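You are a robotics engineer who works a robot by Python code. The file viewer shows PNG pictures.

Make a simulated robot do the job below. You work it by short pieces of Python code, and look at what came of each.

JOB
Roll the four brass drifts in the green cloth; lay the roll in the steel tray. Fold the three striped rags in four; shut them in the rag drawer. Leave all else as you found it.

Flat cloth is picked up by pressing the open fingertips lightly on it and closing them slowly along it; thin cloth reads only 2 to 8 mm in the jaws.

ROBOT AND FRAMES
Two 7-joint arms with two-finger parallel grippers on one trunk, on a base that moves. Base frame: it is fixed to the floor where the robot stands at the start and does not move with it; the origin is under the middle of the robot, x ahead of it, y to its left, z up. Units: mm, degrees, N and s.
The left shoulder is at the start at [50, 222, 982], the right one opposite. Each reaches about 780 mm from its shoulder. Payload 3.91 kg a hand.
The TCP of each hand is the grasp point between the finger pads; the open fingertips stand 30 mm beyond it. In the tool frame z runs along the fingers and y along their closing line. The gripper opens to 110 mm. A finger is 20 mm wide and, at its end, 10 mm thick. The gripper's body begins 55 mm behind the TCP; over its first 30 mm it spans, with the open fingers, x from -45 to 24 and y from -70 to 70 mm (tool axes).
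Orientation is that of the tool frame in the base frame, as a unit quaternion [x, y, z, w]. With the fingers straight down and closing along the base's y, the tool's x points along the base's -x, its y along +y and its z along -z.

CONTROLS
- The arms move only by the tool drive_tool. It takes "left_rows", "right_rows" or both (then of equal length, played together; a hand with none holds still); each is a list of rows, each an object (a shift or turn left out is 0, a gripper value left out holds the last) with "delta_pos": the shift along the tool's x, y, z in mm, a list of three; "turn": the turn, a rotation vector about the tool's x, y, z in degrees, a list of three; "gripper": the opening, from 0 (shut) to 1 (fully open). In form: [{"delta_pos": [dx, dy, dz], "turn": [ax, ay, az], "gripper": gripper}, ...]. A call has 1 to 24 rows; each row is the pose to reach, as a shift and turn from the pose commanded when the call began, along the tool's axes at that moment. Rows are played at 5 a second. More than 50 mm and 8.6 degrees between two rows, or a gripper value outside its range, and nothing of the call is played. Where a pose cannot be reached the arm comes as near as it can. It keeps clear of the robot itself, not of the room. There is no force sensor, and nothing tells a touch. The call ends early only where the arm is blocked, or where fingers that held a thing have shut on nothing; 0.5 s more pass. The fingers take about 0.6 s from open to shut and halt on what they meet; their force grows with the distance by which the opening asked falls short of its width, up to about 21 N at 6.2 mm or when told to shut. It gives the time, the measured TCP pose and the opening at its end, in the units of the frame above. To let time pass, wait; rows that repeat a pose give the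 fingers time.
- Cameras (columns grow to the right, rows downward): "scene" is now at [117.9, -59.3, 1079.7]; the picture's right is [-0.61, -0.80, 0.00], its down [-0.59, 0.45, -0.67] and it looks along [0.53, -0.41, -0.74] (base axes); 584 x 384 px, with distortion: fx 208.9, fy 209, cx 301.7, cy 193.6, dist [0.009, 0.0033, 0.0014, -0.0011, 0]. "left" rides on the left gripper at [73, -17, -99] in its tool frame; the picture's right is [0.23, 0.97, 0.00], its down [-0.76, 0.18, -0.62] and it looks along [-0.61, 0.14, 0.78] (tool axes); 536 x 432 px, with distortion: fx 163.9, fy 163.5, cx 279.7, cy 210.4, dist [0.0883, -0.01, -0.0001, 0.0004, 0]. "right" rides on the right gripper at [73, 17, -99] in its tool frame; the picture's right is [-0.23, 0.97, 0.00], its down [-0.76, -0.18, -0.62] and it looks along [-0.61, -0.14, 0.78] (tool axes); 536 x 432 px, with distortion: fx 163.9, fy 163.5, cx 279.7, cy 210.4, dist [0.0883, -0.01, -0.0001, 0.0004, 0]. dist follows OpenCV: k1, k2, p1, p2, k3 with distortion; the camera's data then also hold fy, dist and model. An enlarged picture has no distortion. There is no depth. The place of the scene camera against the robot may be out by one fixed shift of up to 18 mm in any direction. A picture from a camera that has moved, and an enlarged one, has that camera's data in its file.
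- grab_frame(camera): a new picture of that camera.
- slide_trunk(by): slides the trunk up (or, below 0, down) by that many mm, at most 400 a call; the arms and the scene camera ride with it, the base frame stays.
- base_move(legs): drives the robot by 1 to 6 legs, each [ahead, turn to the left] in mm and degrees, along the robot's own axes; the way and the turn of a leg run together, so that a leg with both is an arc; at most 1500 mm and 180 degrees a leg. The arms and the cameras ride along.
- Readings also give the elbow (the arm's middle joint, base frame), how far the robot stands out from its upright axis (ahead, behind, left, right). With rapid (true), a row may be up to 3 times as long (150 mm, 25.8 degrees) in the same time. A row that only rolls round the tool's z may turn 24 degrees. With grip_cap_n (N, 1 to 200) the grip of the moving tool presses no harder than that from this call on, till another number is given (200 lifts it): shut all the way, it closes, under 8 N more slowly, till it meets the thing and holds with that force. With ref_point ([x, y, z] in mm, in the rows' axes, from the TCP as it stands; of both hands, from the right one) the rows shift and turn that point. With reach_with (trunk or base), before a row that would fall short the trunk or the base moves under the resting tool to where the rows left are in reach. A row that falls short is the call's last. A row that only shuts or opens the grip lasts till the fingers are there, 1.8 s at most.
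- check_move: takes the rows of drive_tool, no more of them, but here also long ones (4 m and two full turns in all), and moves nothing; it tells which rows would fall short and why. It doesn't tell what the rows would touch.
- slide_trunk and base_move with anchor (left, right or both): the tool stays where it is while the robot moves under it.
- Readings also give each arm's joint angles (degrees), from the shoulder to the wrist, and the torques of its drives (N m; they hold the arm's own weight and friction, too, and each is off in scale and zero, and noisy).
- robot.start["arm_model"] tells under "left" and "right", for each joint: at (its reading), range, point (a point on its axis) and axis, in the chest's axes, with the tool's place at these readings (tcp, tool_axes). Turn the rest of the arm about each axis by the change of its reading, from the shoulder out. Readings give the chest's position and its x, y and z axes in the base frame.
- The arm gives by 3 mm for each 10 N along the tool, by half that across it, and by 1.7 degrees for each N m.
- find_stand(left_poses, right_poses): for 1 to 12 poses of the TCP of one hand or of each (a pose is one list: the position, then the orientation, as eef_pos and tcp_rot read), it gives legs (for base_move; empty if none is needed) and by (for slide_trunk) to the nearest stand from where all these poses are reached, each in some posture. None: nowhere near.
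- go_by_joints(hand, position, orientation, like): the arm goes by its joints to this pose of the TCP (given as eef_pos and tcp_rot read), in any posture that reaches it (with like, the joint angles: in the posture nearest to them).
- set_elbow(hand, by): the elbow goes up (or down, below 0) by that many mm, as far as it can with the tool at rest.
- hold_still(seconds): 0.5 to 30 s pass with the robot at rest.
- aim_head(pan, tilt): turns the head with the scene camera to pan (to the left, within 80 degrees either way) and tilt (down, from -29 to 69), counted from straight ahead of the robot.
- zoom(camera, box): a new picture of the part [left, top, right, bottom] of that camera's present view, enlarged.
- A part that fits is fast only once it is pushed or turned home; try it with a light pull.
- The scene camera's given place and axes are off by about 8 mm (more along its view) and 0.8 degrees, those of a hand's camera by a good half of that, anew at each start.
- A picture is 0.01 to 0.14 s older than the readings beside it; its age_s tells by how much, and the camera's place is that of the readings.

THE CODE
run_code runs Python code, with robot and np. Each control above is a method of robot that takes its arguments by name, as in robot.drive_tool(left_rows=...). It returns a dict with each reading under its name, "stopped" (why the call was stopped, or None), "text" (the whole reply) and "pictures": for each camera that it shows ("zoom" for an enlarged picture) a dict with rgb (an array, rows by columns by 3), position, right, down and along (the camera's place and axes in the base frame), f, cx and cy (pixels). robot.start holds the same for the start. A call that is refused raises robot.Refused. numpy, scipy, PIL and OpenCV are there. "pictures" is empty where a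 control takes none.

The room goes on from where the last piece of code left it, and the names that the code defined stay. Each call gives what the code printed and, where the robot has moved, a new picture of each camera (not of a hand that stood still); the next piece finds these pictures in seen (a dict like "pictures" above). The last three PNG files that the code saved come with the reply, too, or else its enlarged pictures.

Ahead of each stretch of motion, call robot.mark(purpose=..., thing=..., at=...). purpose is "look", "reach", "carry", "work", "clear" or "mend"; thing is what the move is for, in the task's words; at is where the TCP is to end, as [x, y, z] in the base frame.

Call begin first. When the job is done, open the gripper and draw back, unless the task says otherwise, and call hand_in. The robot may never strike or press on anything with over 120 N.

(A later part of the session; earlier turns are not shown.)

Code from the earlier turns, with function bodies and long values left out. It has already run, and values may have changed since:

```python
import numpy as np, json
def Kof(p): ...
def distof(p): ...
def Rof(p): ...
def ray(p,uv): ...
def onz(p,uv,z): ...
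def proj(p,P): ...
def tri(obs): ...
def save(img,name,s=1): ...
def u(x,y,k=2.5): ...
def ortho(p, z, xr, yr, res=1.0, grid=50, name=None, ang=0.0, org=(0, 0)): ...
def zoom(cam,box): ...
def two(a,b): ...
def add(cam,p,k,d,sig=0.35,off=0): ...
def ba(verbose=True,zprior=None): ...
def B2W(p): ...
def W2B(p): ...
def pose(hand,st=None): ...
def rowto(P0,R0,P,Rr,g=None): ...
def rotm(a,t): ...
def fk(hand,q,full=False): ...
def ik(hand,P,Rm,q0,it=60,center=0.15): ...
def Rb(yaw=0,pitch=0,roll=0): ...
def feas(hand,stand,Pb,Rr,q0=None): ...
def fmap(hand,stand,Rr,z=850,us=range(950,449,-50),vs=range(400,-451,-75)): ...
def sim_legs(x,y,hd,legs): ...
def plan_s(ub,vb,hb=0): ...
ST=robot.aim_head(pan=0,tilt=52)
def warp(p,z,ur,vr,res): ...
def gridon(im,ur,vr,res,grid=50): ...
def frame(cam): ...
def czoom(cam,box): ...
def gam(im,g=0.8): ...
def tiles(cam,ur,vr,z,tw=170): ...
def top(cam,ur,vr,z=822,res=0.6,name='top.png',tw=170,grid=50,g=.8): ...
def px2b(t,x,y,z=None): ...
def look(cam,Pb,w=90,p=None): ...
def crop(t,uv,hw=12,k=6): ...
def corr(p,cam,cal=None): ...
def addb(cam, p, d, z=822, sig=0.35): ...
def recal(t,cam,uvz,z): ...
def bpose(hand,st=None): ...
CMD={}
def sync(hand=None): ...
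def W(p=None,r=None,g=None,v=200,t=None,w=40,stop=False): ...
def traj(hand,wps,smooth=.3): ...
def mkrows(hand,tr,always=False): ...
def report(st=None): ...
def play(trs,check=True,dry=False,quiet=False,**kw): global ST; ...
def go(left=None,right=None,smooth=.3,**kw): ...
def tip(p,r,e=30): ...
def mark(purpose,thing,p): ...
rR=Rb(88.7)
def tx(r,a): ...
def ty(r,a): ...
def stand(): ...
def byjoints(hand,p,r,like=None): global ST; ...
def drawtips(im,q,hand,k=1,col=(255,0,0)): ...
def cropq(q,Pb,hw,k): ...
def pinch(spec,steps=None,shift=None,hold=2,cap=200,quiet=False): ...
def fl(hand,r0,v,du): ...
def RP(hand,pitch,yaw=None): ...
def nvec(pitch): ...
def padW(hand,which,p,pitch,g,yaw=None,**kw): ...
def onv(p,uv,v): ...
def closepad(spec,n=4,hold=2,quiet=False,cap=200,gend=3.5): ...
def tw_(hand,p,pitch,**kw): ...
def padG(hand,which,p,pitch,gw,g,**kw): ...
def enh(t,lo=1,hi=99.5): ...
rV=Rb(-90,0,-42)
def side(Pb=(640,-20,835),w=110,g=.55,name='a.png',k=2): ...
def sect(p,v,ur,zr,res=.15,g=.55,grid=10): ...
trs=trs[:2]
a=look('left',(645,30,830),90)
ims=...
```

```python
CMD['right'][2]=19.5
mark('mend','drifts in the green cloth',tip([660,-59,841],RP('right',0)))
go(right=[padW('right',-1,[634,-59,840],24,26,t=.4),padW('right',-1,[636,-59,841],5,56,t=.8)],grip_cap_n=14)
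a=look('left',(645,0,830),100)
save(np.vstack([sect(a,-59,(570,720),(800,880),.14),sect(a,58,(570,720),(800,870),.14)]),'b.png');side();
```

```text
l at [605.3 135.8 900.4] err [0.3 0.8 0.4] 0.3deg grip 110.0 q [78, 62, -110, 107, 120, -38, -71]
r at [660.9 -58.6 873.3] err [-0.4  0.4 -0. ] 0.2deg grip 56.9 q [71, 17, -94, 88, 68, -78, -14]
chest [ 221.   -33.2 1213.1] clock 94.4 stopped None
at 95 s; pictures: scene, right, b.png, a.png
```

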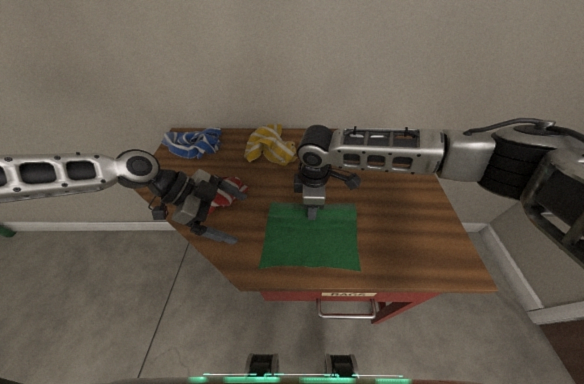

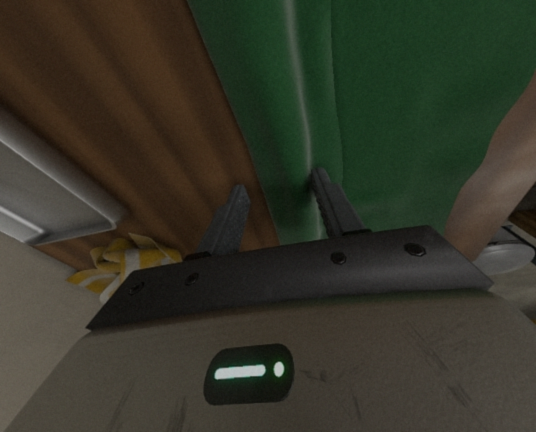

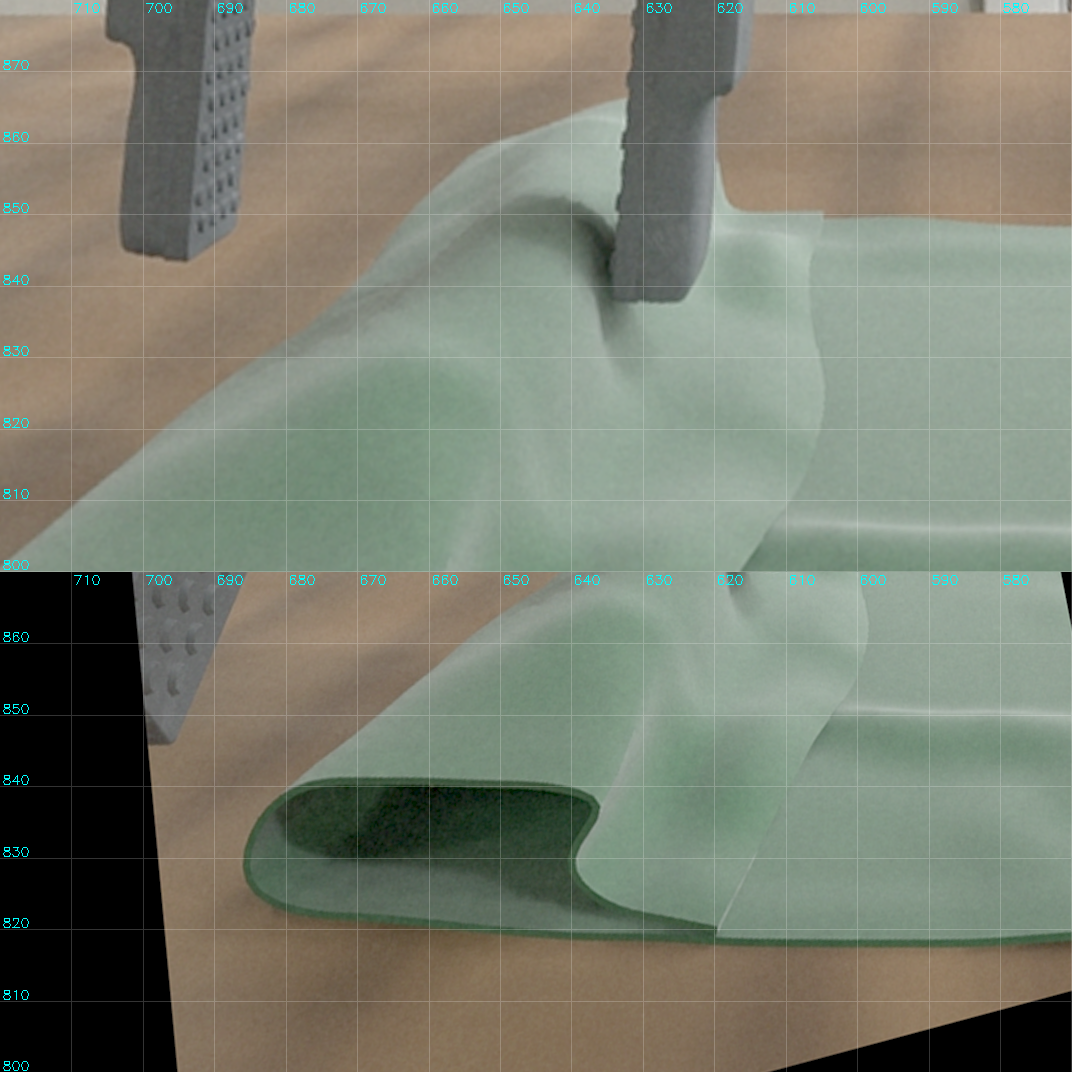

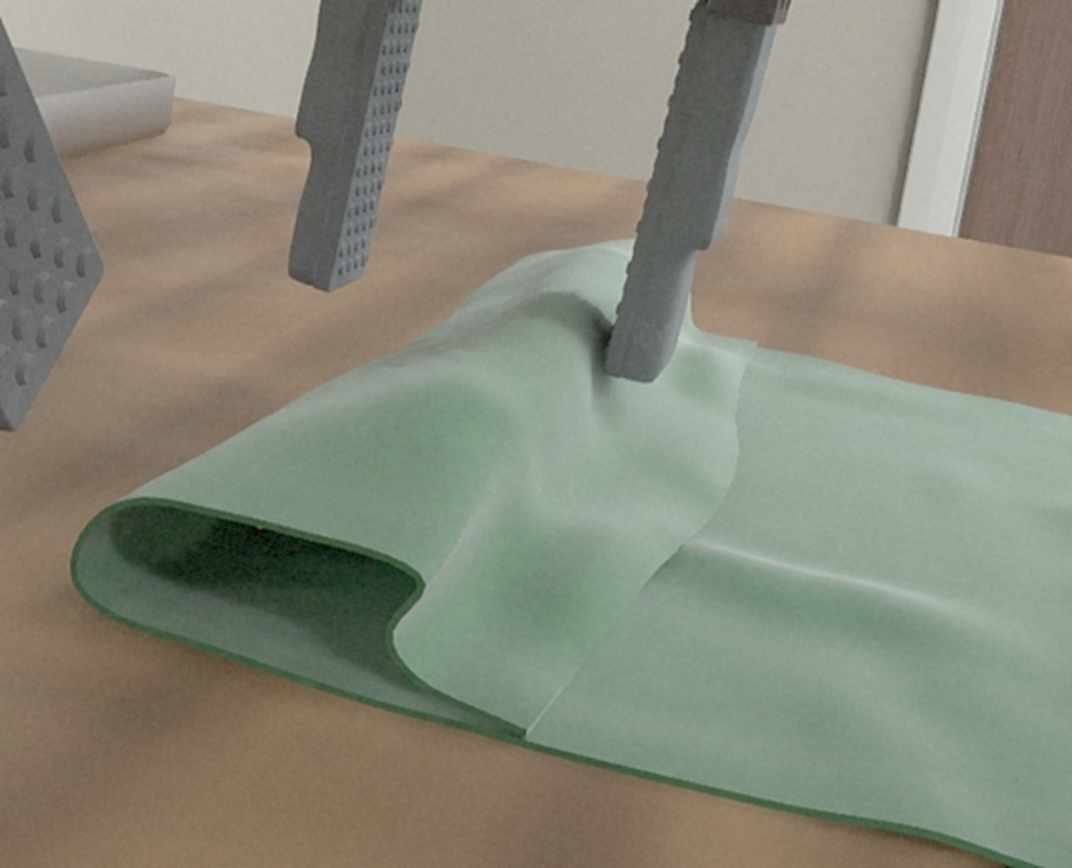

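```python
mark('work','roll the drifts in the green cloth',tip([675,-59,827],RP('right',0)))
go(right=[padW('right',-1,[618,-59,838],0,78,v=50),padW('right',-1,[618,-59,826.5],0,78,v=40),padW('right',-1,[636,-59,826.5],0,66,v=20)])
print(ST['right_joint torques'])
a=look('left',(645,0,830),100)
save(np.vstack([sect(a,-59,(570,720),(800,880),.14),sect(a,58,(570,720),(800,870),.14)]),'b.png')
t3=top('scene',(490,720),(-200,80),z=822,res=.35,name='c.png',tw=110,grid=20)
```

```text
l at [605.3 135.8 900.5] err [0.3 0.8 0.5] 0.3deg grip 110.0 q [78, 62, -110, 107, 120, -38, -71]
r at [668.7 -59.  856.2] err [-0.3  0.  -0.3] 0.2deg grip 67.1 q [70, 15, -93, 80, 72, -78, -21]
chest [ 221.   -33.2 1213.1] clock 96.2 stopped None
[12.88, -1.41, 5.55, 1.97, -0.1, 0.04, -0.08]
at 97 s; pictures: scene, right, b.png, c.png
```

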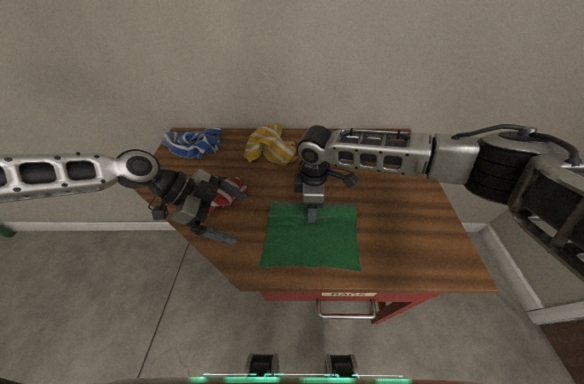

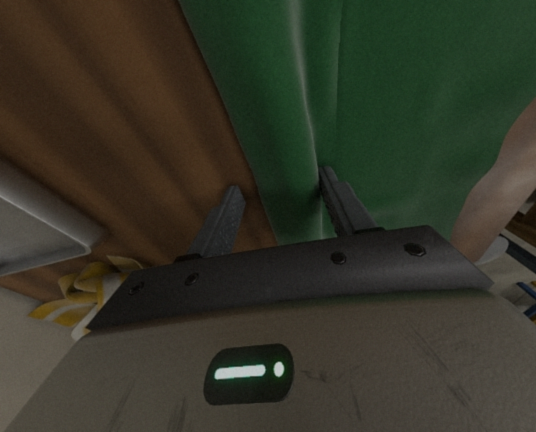

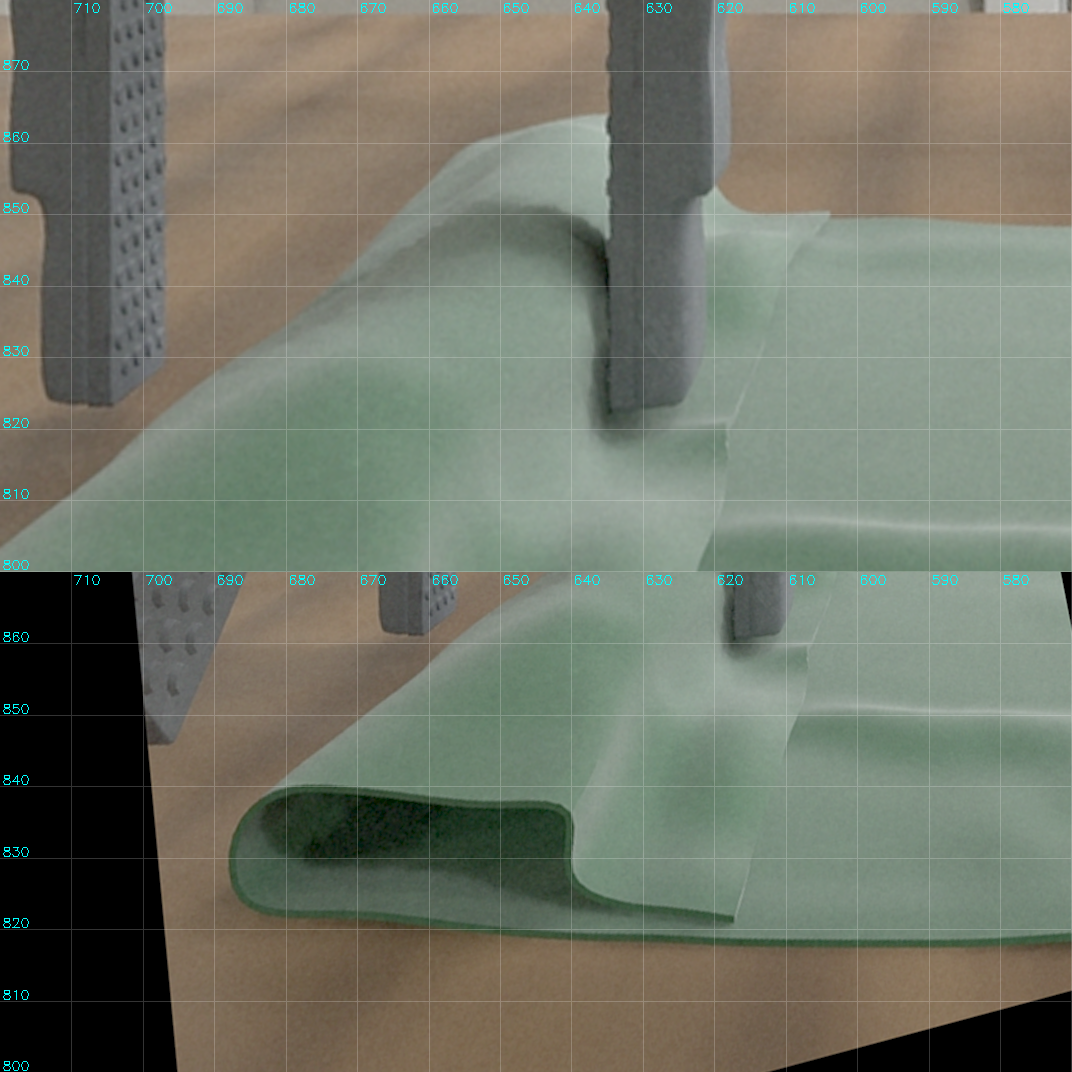

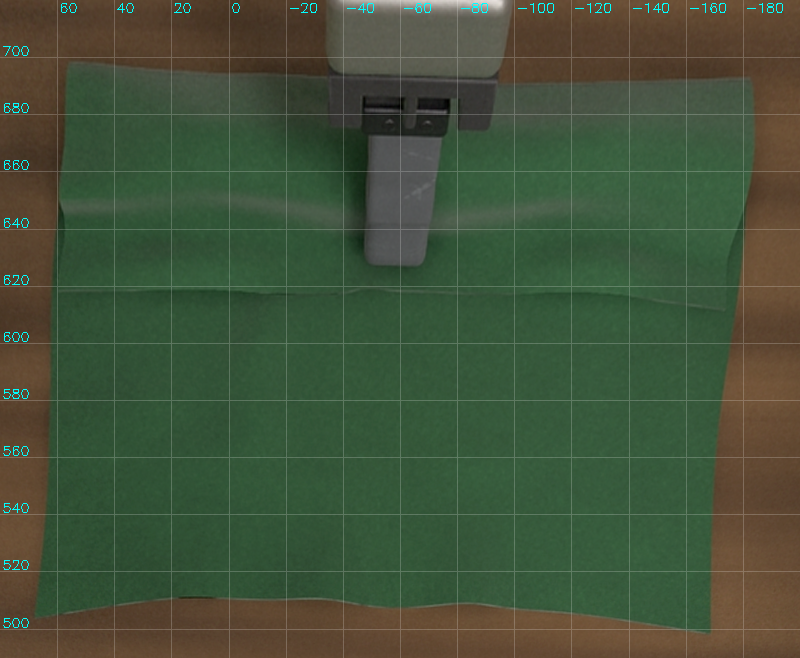

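```python
go(right=[padW('right',-1,[649,-59,827.5],0,66,v=15)])
print(ST['right_joint torques'])
a=look('left',(655,0,830),100)
save(np.vstack([sect(a,-59,(580,730),(800,880),.14),sect(a,58,(580,730),(800,870),.14)]),'b.png')
t3=top('scene',(490,730),(-200,80),z=822,res=.35,name='c.png',tw=110,grid=20)
```

```text
l at [605.2 135.7 900.5] err [0.2 0.7 0.5] 0.3deg grip 110.0 q [78, 62, -110, 107, 120, -38, -71]
r at [681.8 -58.8 858.3] err [-0.2  0.2  0.8] 0.2deg grip 67.1 q [70, 14, -93, 76, 73, -78, -24]
chest [ 220.9  -33.2 1213.1] clock 98.0 stopped None
[13.47, -1.42, 5.71, 1.61, -0.27, 0.11, -0.13]
at 98 s; pictures: scene, right, b.png, c.png
```

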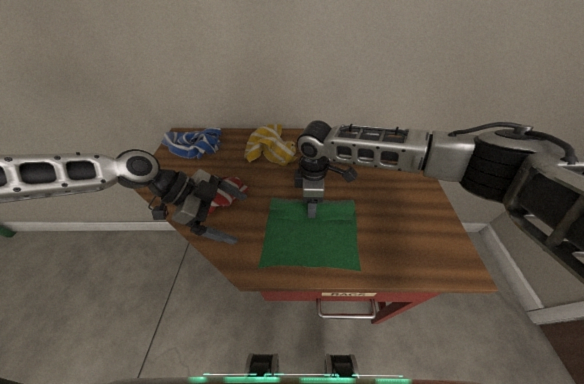

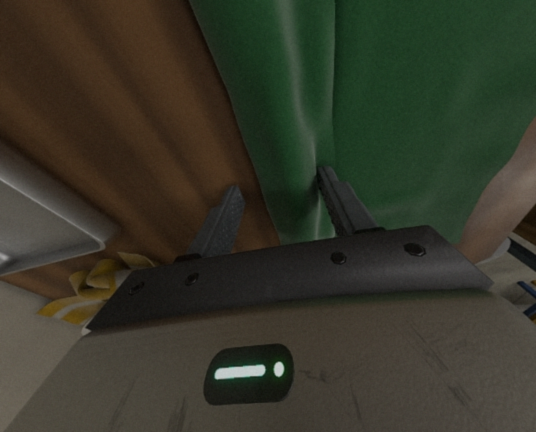

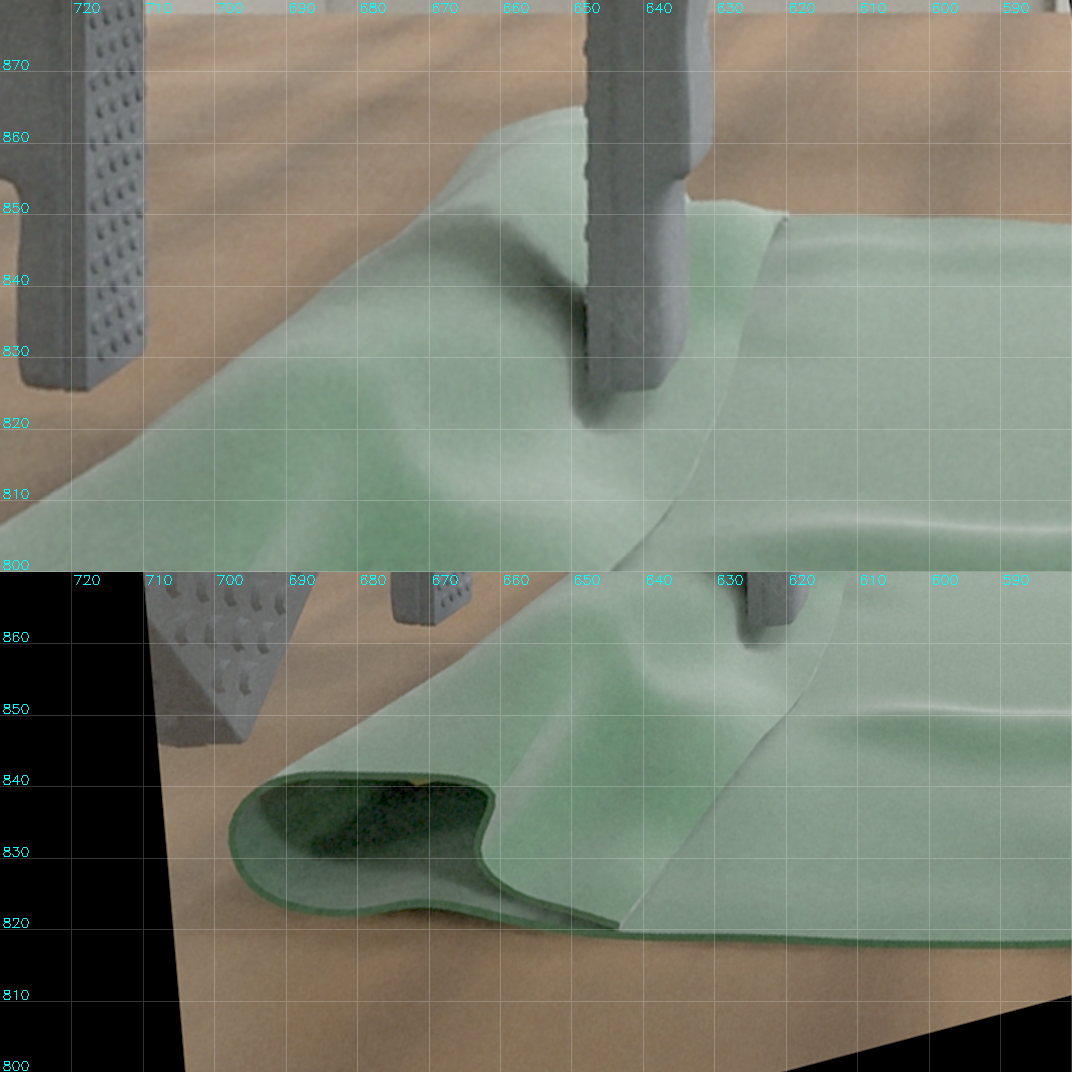

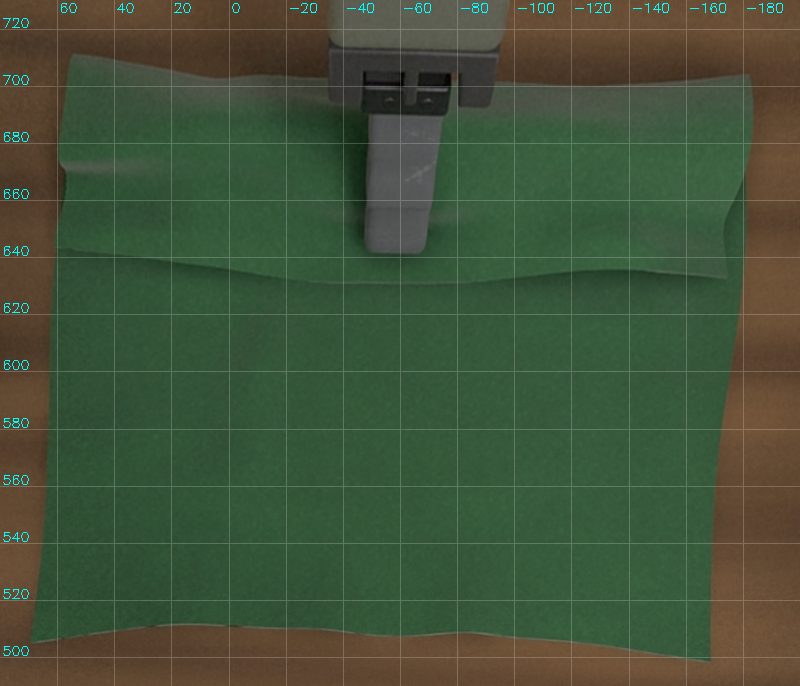

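```python
go(right=[padW('right',-1,[661,-59,828.5],0,66,v=12)])
print(ST['right_joint torques'])
a=look('left',(665,0,830),100)
save(np.vstack([sect(a,-59,(590,740),(800,880),.14),sect(a,58,(590,740),(800,870),.14)]),'b.png')
t3=top('scene',(490,740),(-200,80),z=822,res=.35,name='c.png',tw=110,grid=20)
```

```text
l at [605.1 135.7 900.6] err [0.1 0.7 0.6] 0.3deg grip 110.0 q [78, 62, -110, 107, 120, -38, -71]
r at [693.6 -59.1 859. ] err [-0.4 -0.1  0.5] 0.2deg grip 67.5 q [70, 12, -92, 73, 73, -78, -26]
chest [ 220.8  -33.2 1213.1] clock 99.6 stopped None
[13.96, -1.31, 5.65, 1.36, -0.45, 0.2, -0.1]
at 100 s; pictures: scene, right, b.png, c.png
```

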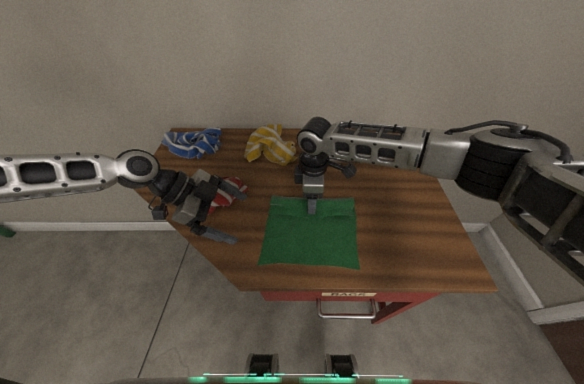

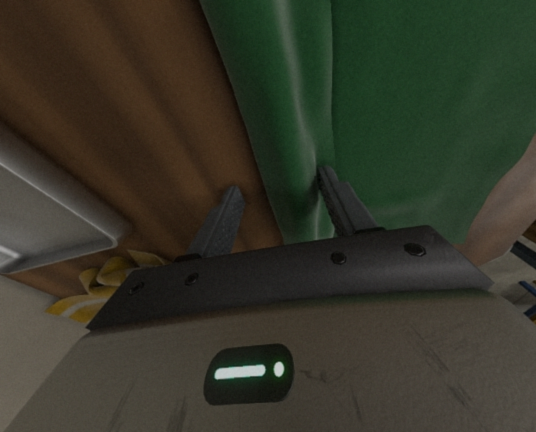

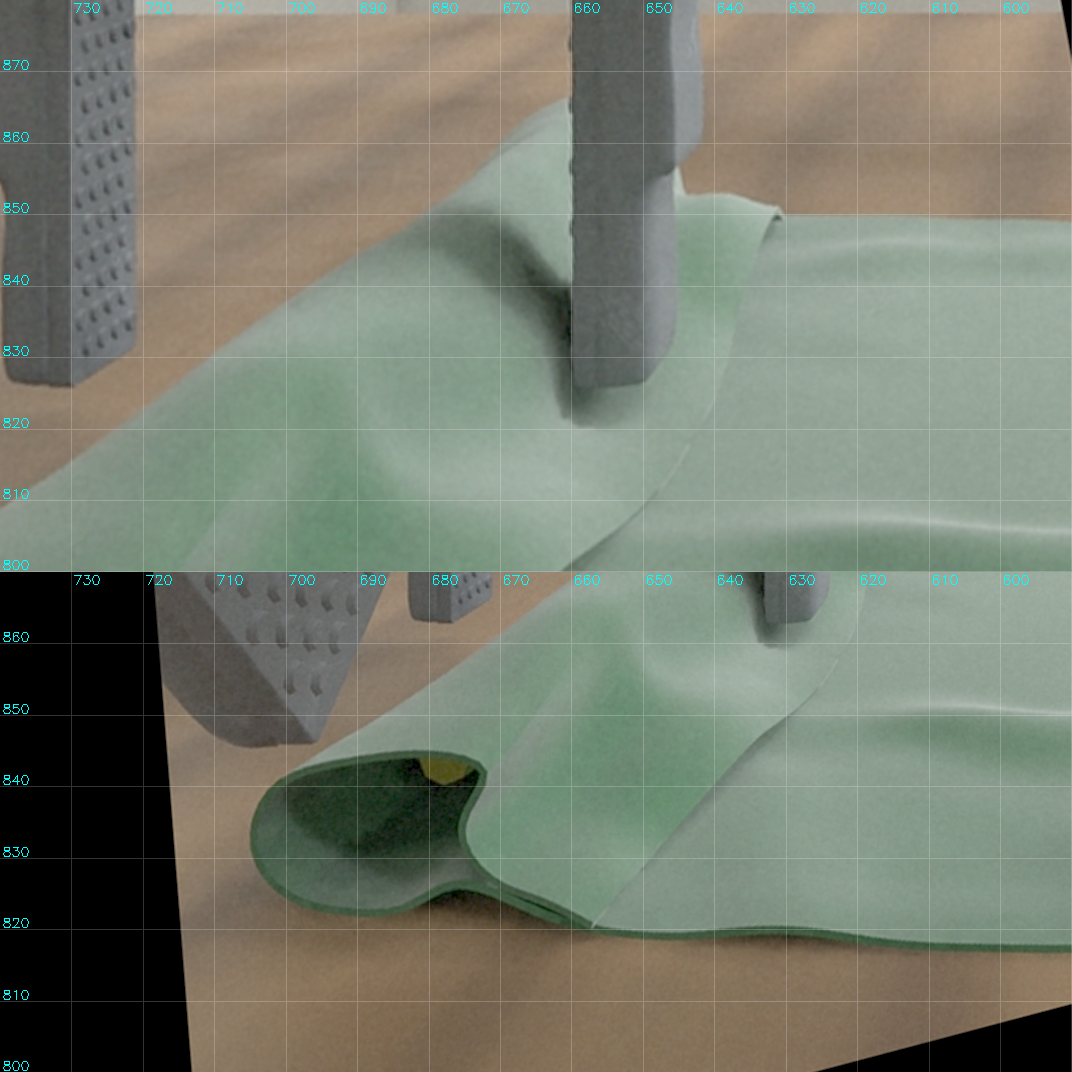

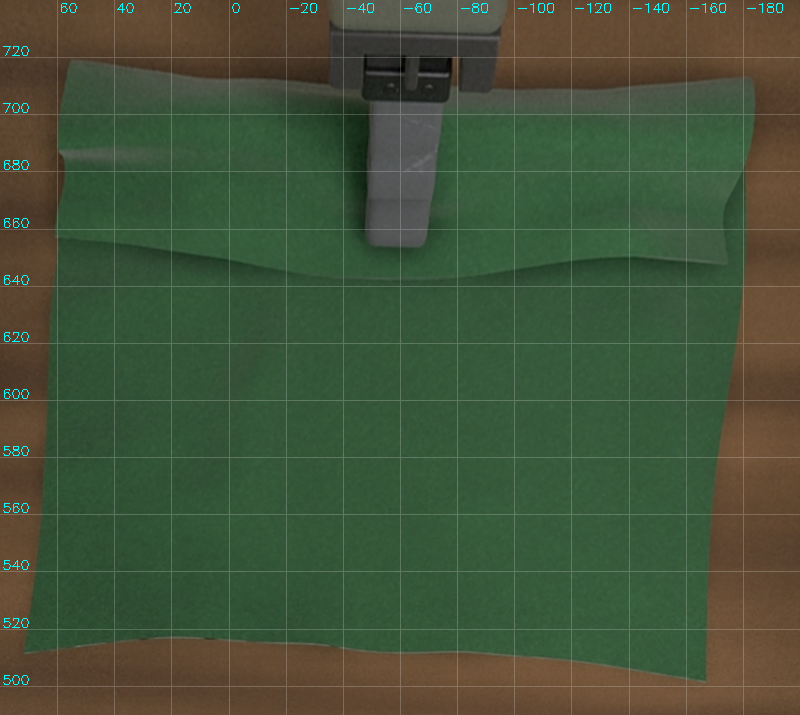

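```python
mark('reach','near edge of the green cloth',tip([518,-130,822],RP('right',5)))
wl=[W([590,120,915],Rb(-91.3,0,-25),70),padW('left',-1,[512,28,850],5,26,v=150)]
wr=[padW('right',-1,[657,-59,831],0,66,v=20),padW('right',-1,[645,-62,875],0,66,v=100),padW('right',-1,[502,-130,850],5,26,v=150)]
go(left=wl,right=wr,dry=True)
go(left=wl,right=wr)
t3=top('scene',(480,740),(-200,90),z=821,res=.35,name=None,tw=110,grid=20)
ims=[top('left',(480,560),(-10,90),z=820,res=.25,name=None,tw=150,grid=10,g=.6)['im'],top('right',(480,560),(-190,-90),z=820,res=.25,name=None,tw=150,grid=10,g=.6)['im']]
save(t3['im'],'a.png');save(np.hstack(ims),'b.png')
```

```text
11 rows: every row is in reach
l at [522.3  28.2 880.8] err [-0.1  0.2 -0.2] 0.3deg grip 26.1 q [91, 20, -123, 122, 67, -64, 17]
r at [ 512.5 -130.   881.3] err [0.2 0.  0.3] 0.3deg grip 25.0 q [68, 36, -100, 127, 56, -84, 7]
chest [ 221.1  -33.2 1213.7] clock 102.6 stopped None
at 103 s; pictures: scene, right, left, a.png, b.png
```

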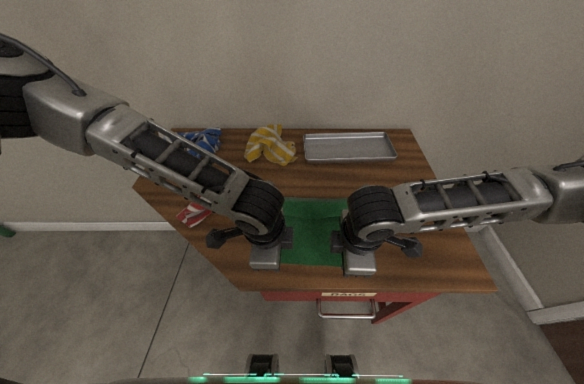

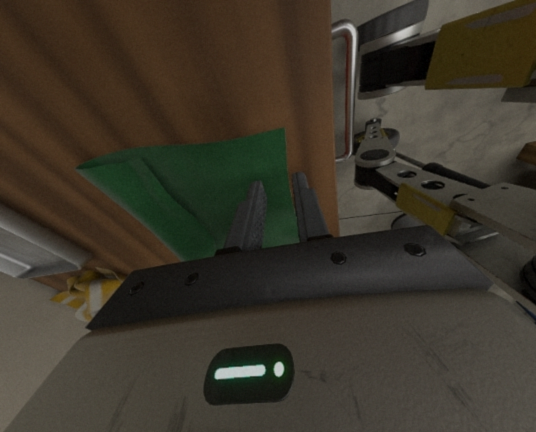

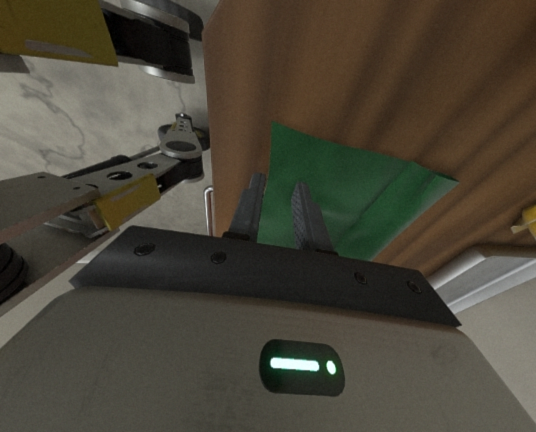

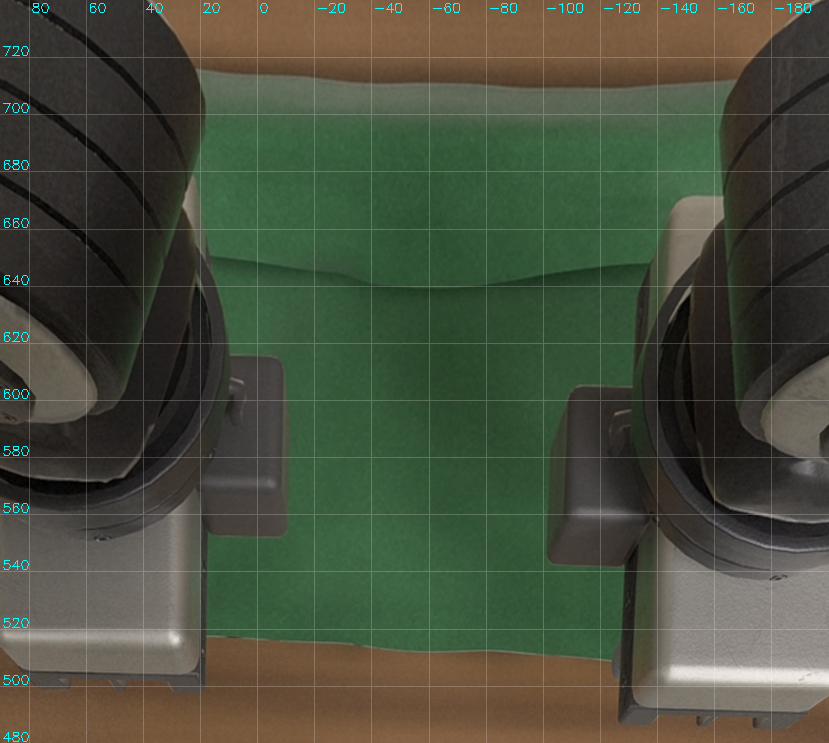

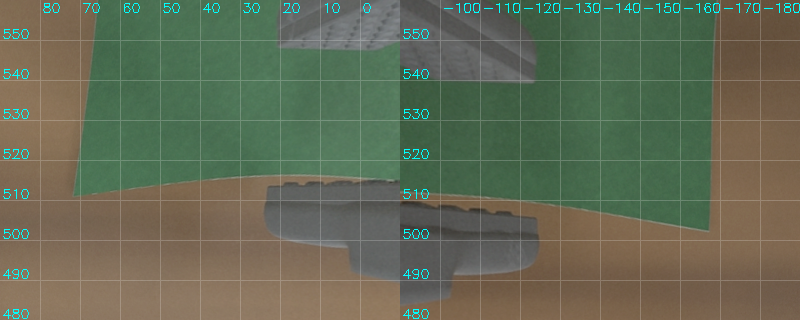

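```python
fL=[538,28,820.];fR=[530.5,-130,820.]
go(left=[padW('left',1,np.add(fL,[0,0,8]),5,26,v=60),padW('left',1,fL,5,26,v=20)],
   right=[padW('right',1,np.add(fR,[0,0,8]),5,26,v=60),padW('right',1,fR,5,26,v=20)])
closepad({'left':(1,fL,5),'right':(1,fR,5)},n=5,gend=5)
a=look('left',[535,38,825],110);b=look('right',[528,-140,825],110)
save(gam(two(a,b),.55),'a.png',1.3)
```

```text
l at [522.2  28.3 851.8] err [-0.2  0.3  3. ] 0.3deg grip 25.7 q [87, 19, -125, 119, 63, -62, 18]
r at [ 514.8 -130.2  851.5] err [-0.2 -0.2  2.7] 0.1deg grip 24.6 q [64, 35, -102, 123, 52, -80, 5]
chest [ 220.3  -33.2 1214.1] clock 104.2 stopped None
l at [532.3  27.5 851.9] err [-0.6 -0.5  2.2] 0.2deg grip 2.7 q [89, 19, -126, 117, 65, -61, 16]
r at [ 525.1 -129.5  851. ] err [-0.3  0.5  1.3] 0.4deg grip 2.7 q [65, 35, -102, 122, 53, -80, 4]
chest [ 220.2  -33.3 1213. ] clock 106.0 stopped None
at 106 s; pictures: scene, right, left, a.png
```

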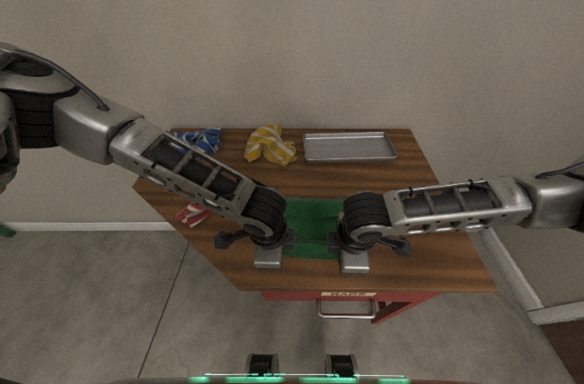

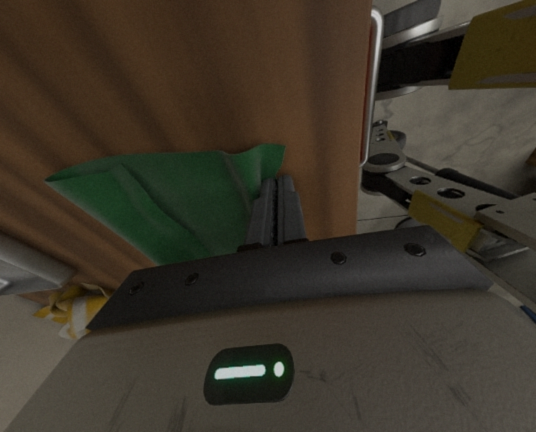

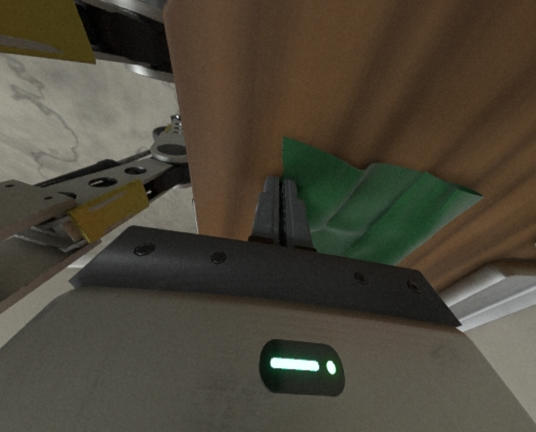

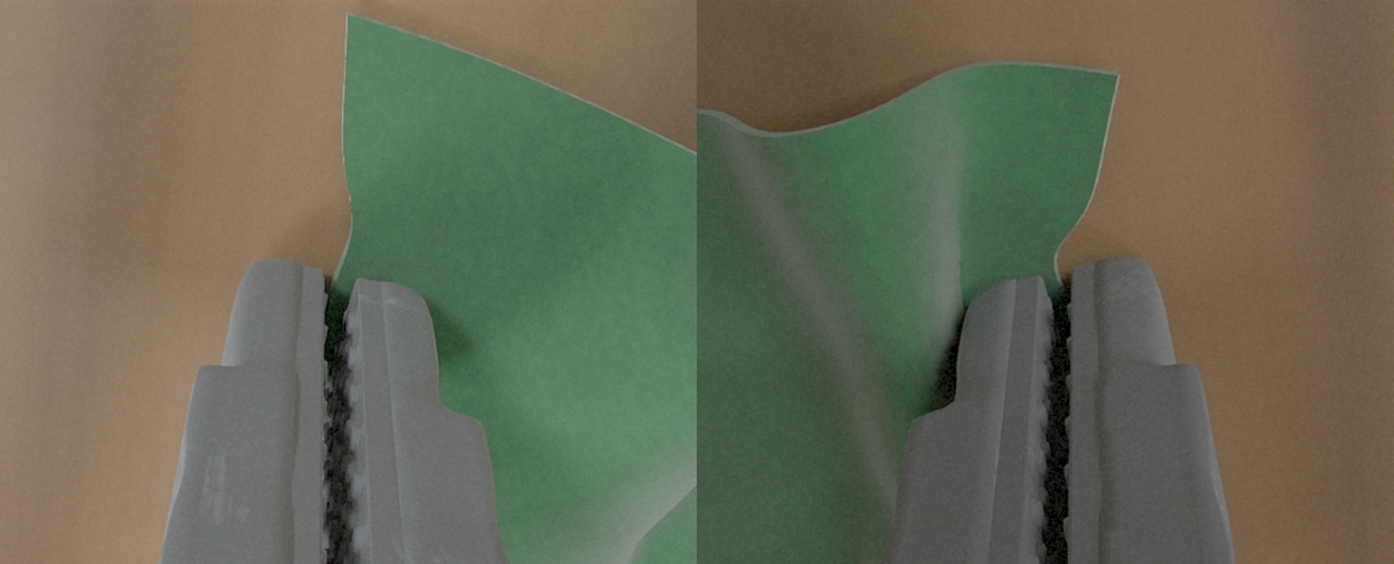

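```python
mark('work','wrap the green cloth round the drifts',tip([740,-130,850],RP('right',-20)))
try:
    go(left=[tw_('left',[533,28,847],10,v=40)],right=[tw_('right',[525,-130,847],10,v=40)])
except RuntimeError as e: sync()
a=look('left',[545,38,835],170);b=look('right',[538,-140,835],170)
save(gam(two(a,b),.55),'a.png',1.3)
t3=top('scene',(480,740),(-200,90),z=821,res=.35,name='b.png',tw=110,grid=20)
```

```text
l at [528.   27.9 876.3] err [ 0.2 -0.1 -0.2] 0.2deg grip 2.0 q [91, 19, -125, 123, 60, -65, 22]
r at [ 519.7 -130.1  876.4] err [-0.1 -0.1 -0.1] 0.2deg grip 2.0 q [66, 36, -101, 128, 49, -84, 9]
chest [ 220.9  -33.2 1212.9] clock 107.5 stopped None
at 107 s; pictures: scene, right, left, a.png, b.png
```

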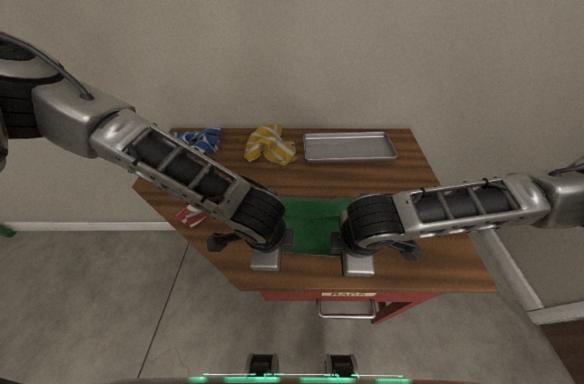

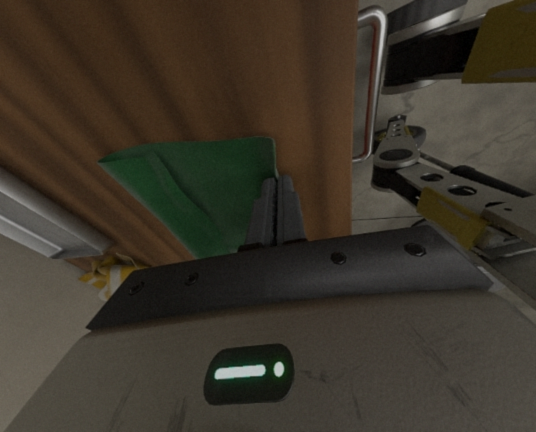

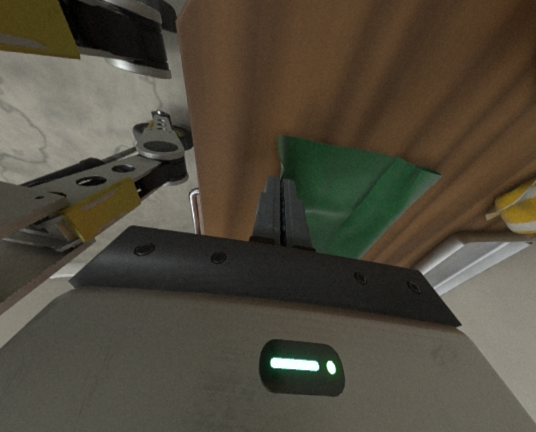

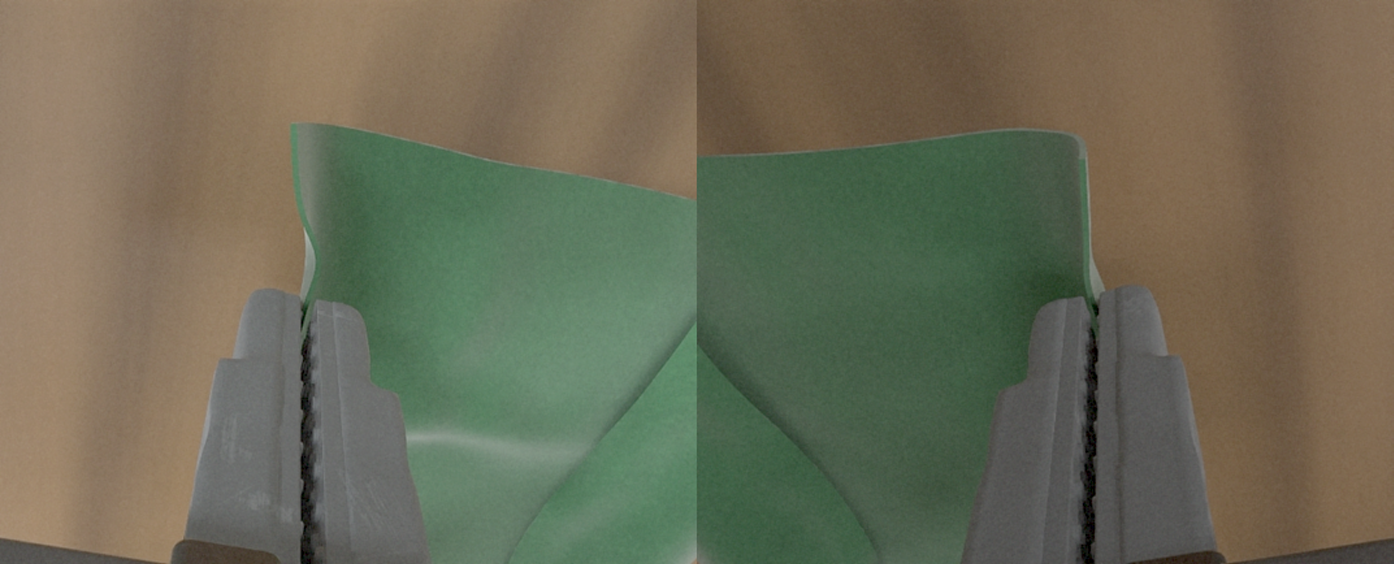

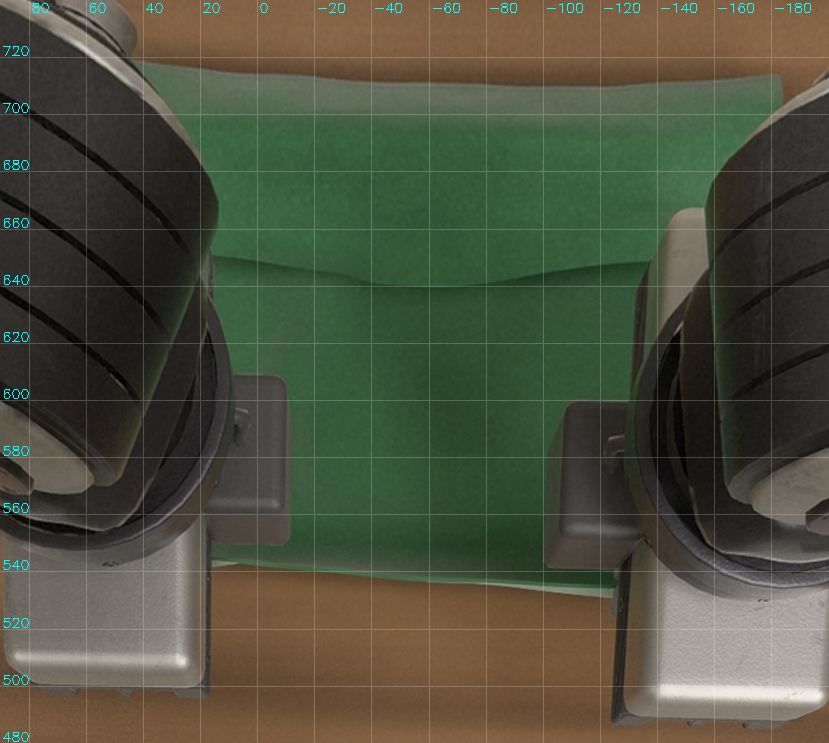

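```python
arc=[(548,893,10),(596,941,5),(660,958,0),(728,937,-5),(765,897,-5),(773,858,-3),(765,827,0)]
go(left=[tw_('left',[uu+1,25,zz],pt,v=110) for uu,zz,pt in arc],right=[tw_('right',[uu,-133,zz],pt,v=110) for uu,zz,pt in arc])
a=look('left',[715,38,835],220);b=look('right',[710,-140,835],220)
save(gam(two(a,b),.55),'a.png',1.3)
t3=top('scene',(620,800),(-200,90),z=835,res=.3,name='b.png',tw=110,grid=20)
```

```text
l at [766.5  25.2 856.9] err [ 0.5  0.2 -0.1] 0.2deg grip 2.0 q [81, 6, -112, 50, 98, -67, -46]
r at [ 764.5 -133.2  857.2] err [-0.5 -0.2  0.2] 0.2deg grip 2.0 q [72, 14, -91, 57, 78, -76, -45]
chest [ 220.9  -33.2 1213. ] clock 112.0 stopped None
at 114 s; pictures: scene, right, left, a.png, b.png
```

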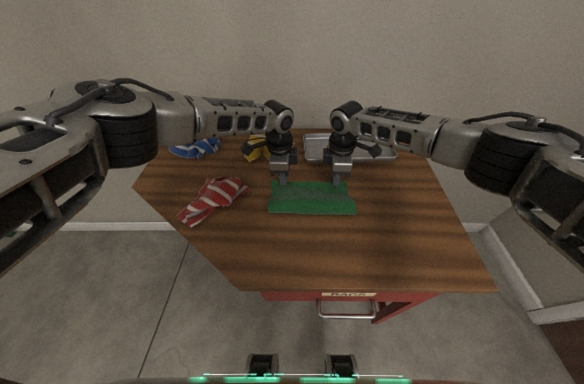

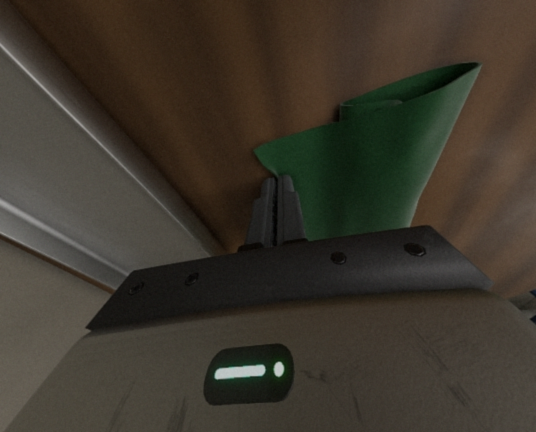

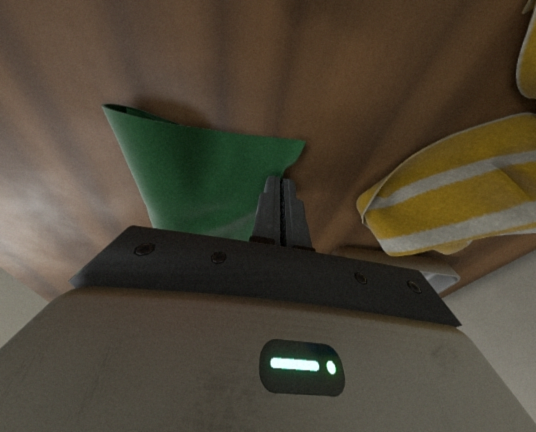

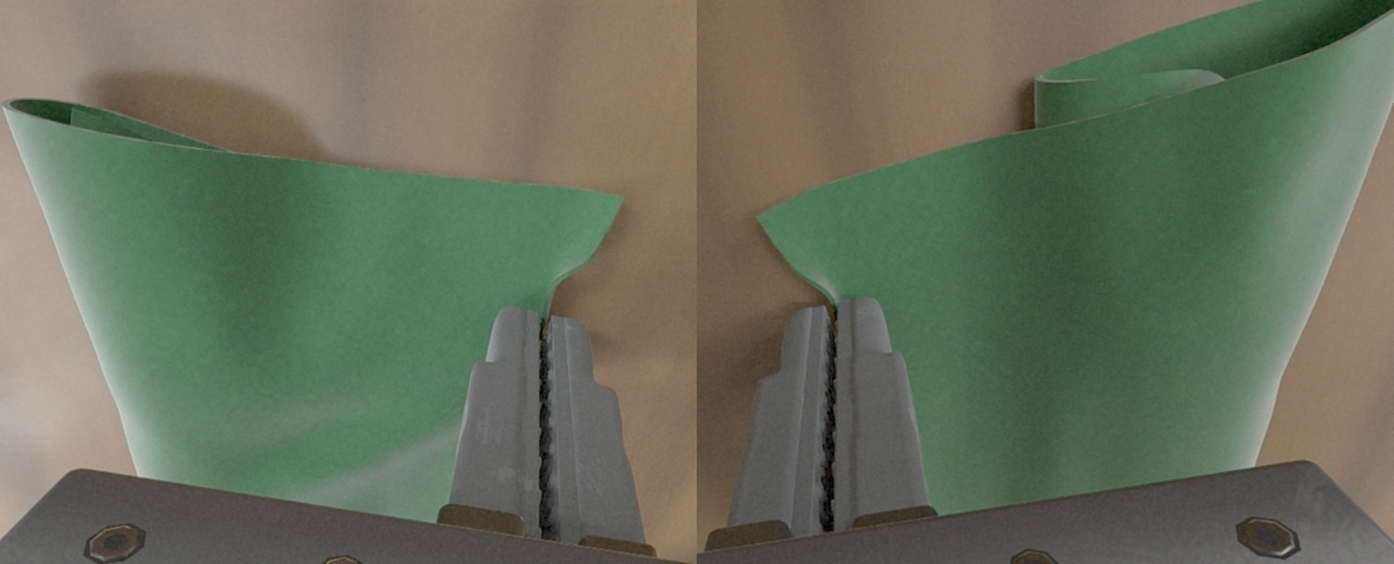

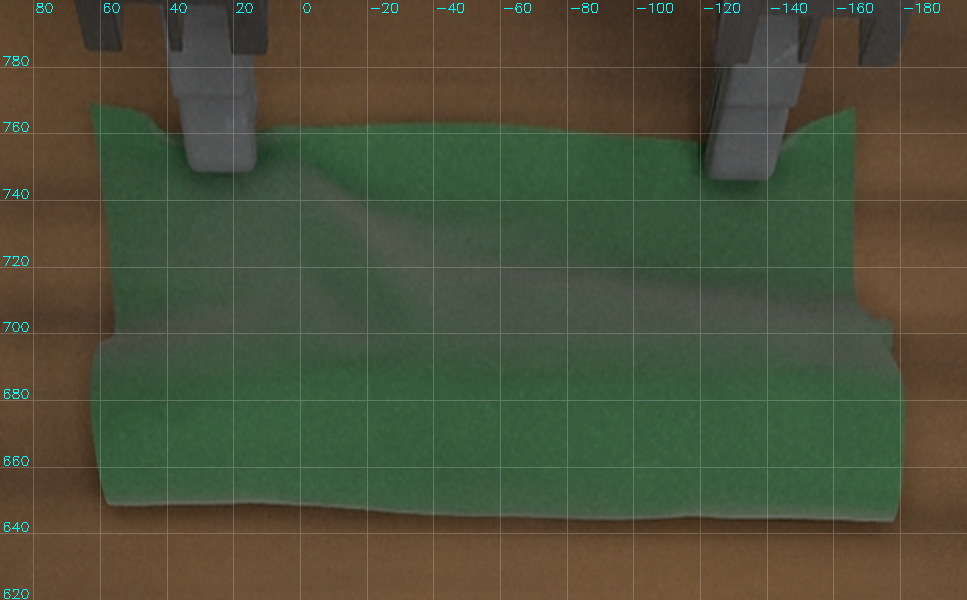

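```python
go(left=[tw_('left',[773,25,826],2,v=25,stop=True),W(g=16,t=.4)],right=[tw_('right',[773,-133,826],2,v=25,stop=True),W(g=16,t=.4)],quiet=True)
mark('reach','the roll',tip([680,-58,822],rR))
go(left=[tw_('left',[775,28,870],2,v=100),W([610,135,905],rV,110,v=160)],
   right=[tw_('right',[773,-133,875],2,v=100),tw_('right',[682,-100,885],0,g=78,v=120)])
a=look('left',(680,0,830),110)
save(np.vstack([sect(a,-59,(620,790),(800,880),.16),sect(a,60,(620,790),(800,870),.16)]),'b.png')
t3=top('right',(620,800),(-200,90),z=832,res=.3,name='a.png',tw=200,grid=20,g=.6)
```

```text
l at [609.8 135.5 904.8] err [-0.2  0.5 -0.2] 0.2deg grip 109.6 q [74, 63, -102, 106, 117, -42, -68]
r at [682.1 -99.9 915. ] err [ 0.1  0.1 -0. ] 0.2deg grip 77.6 q [76, 22, -92, 87, 78, -83, -23]
chest [ 221.   -33.2 1212.9] clock 122.0 stopped None
at 122 s; pictures: scene, right, left, b.png, a.png
```

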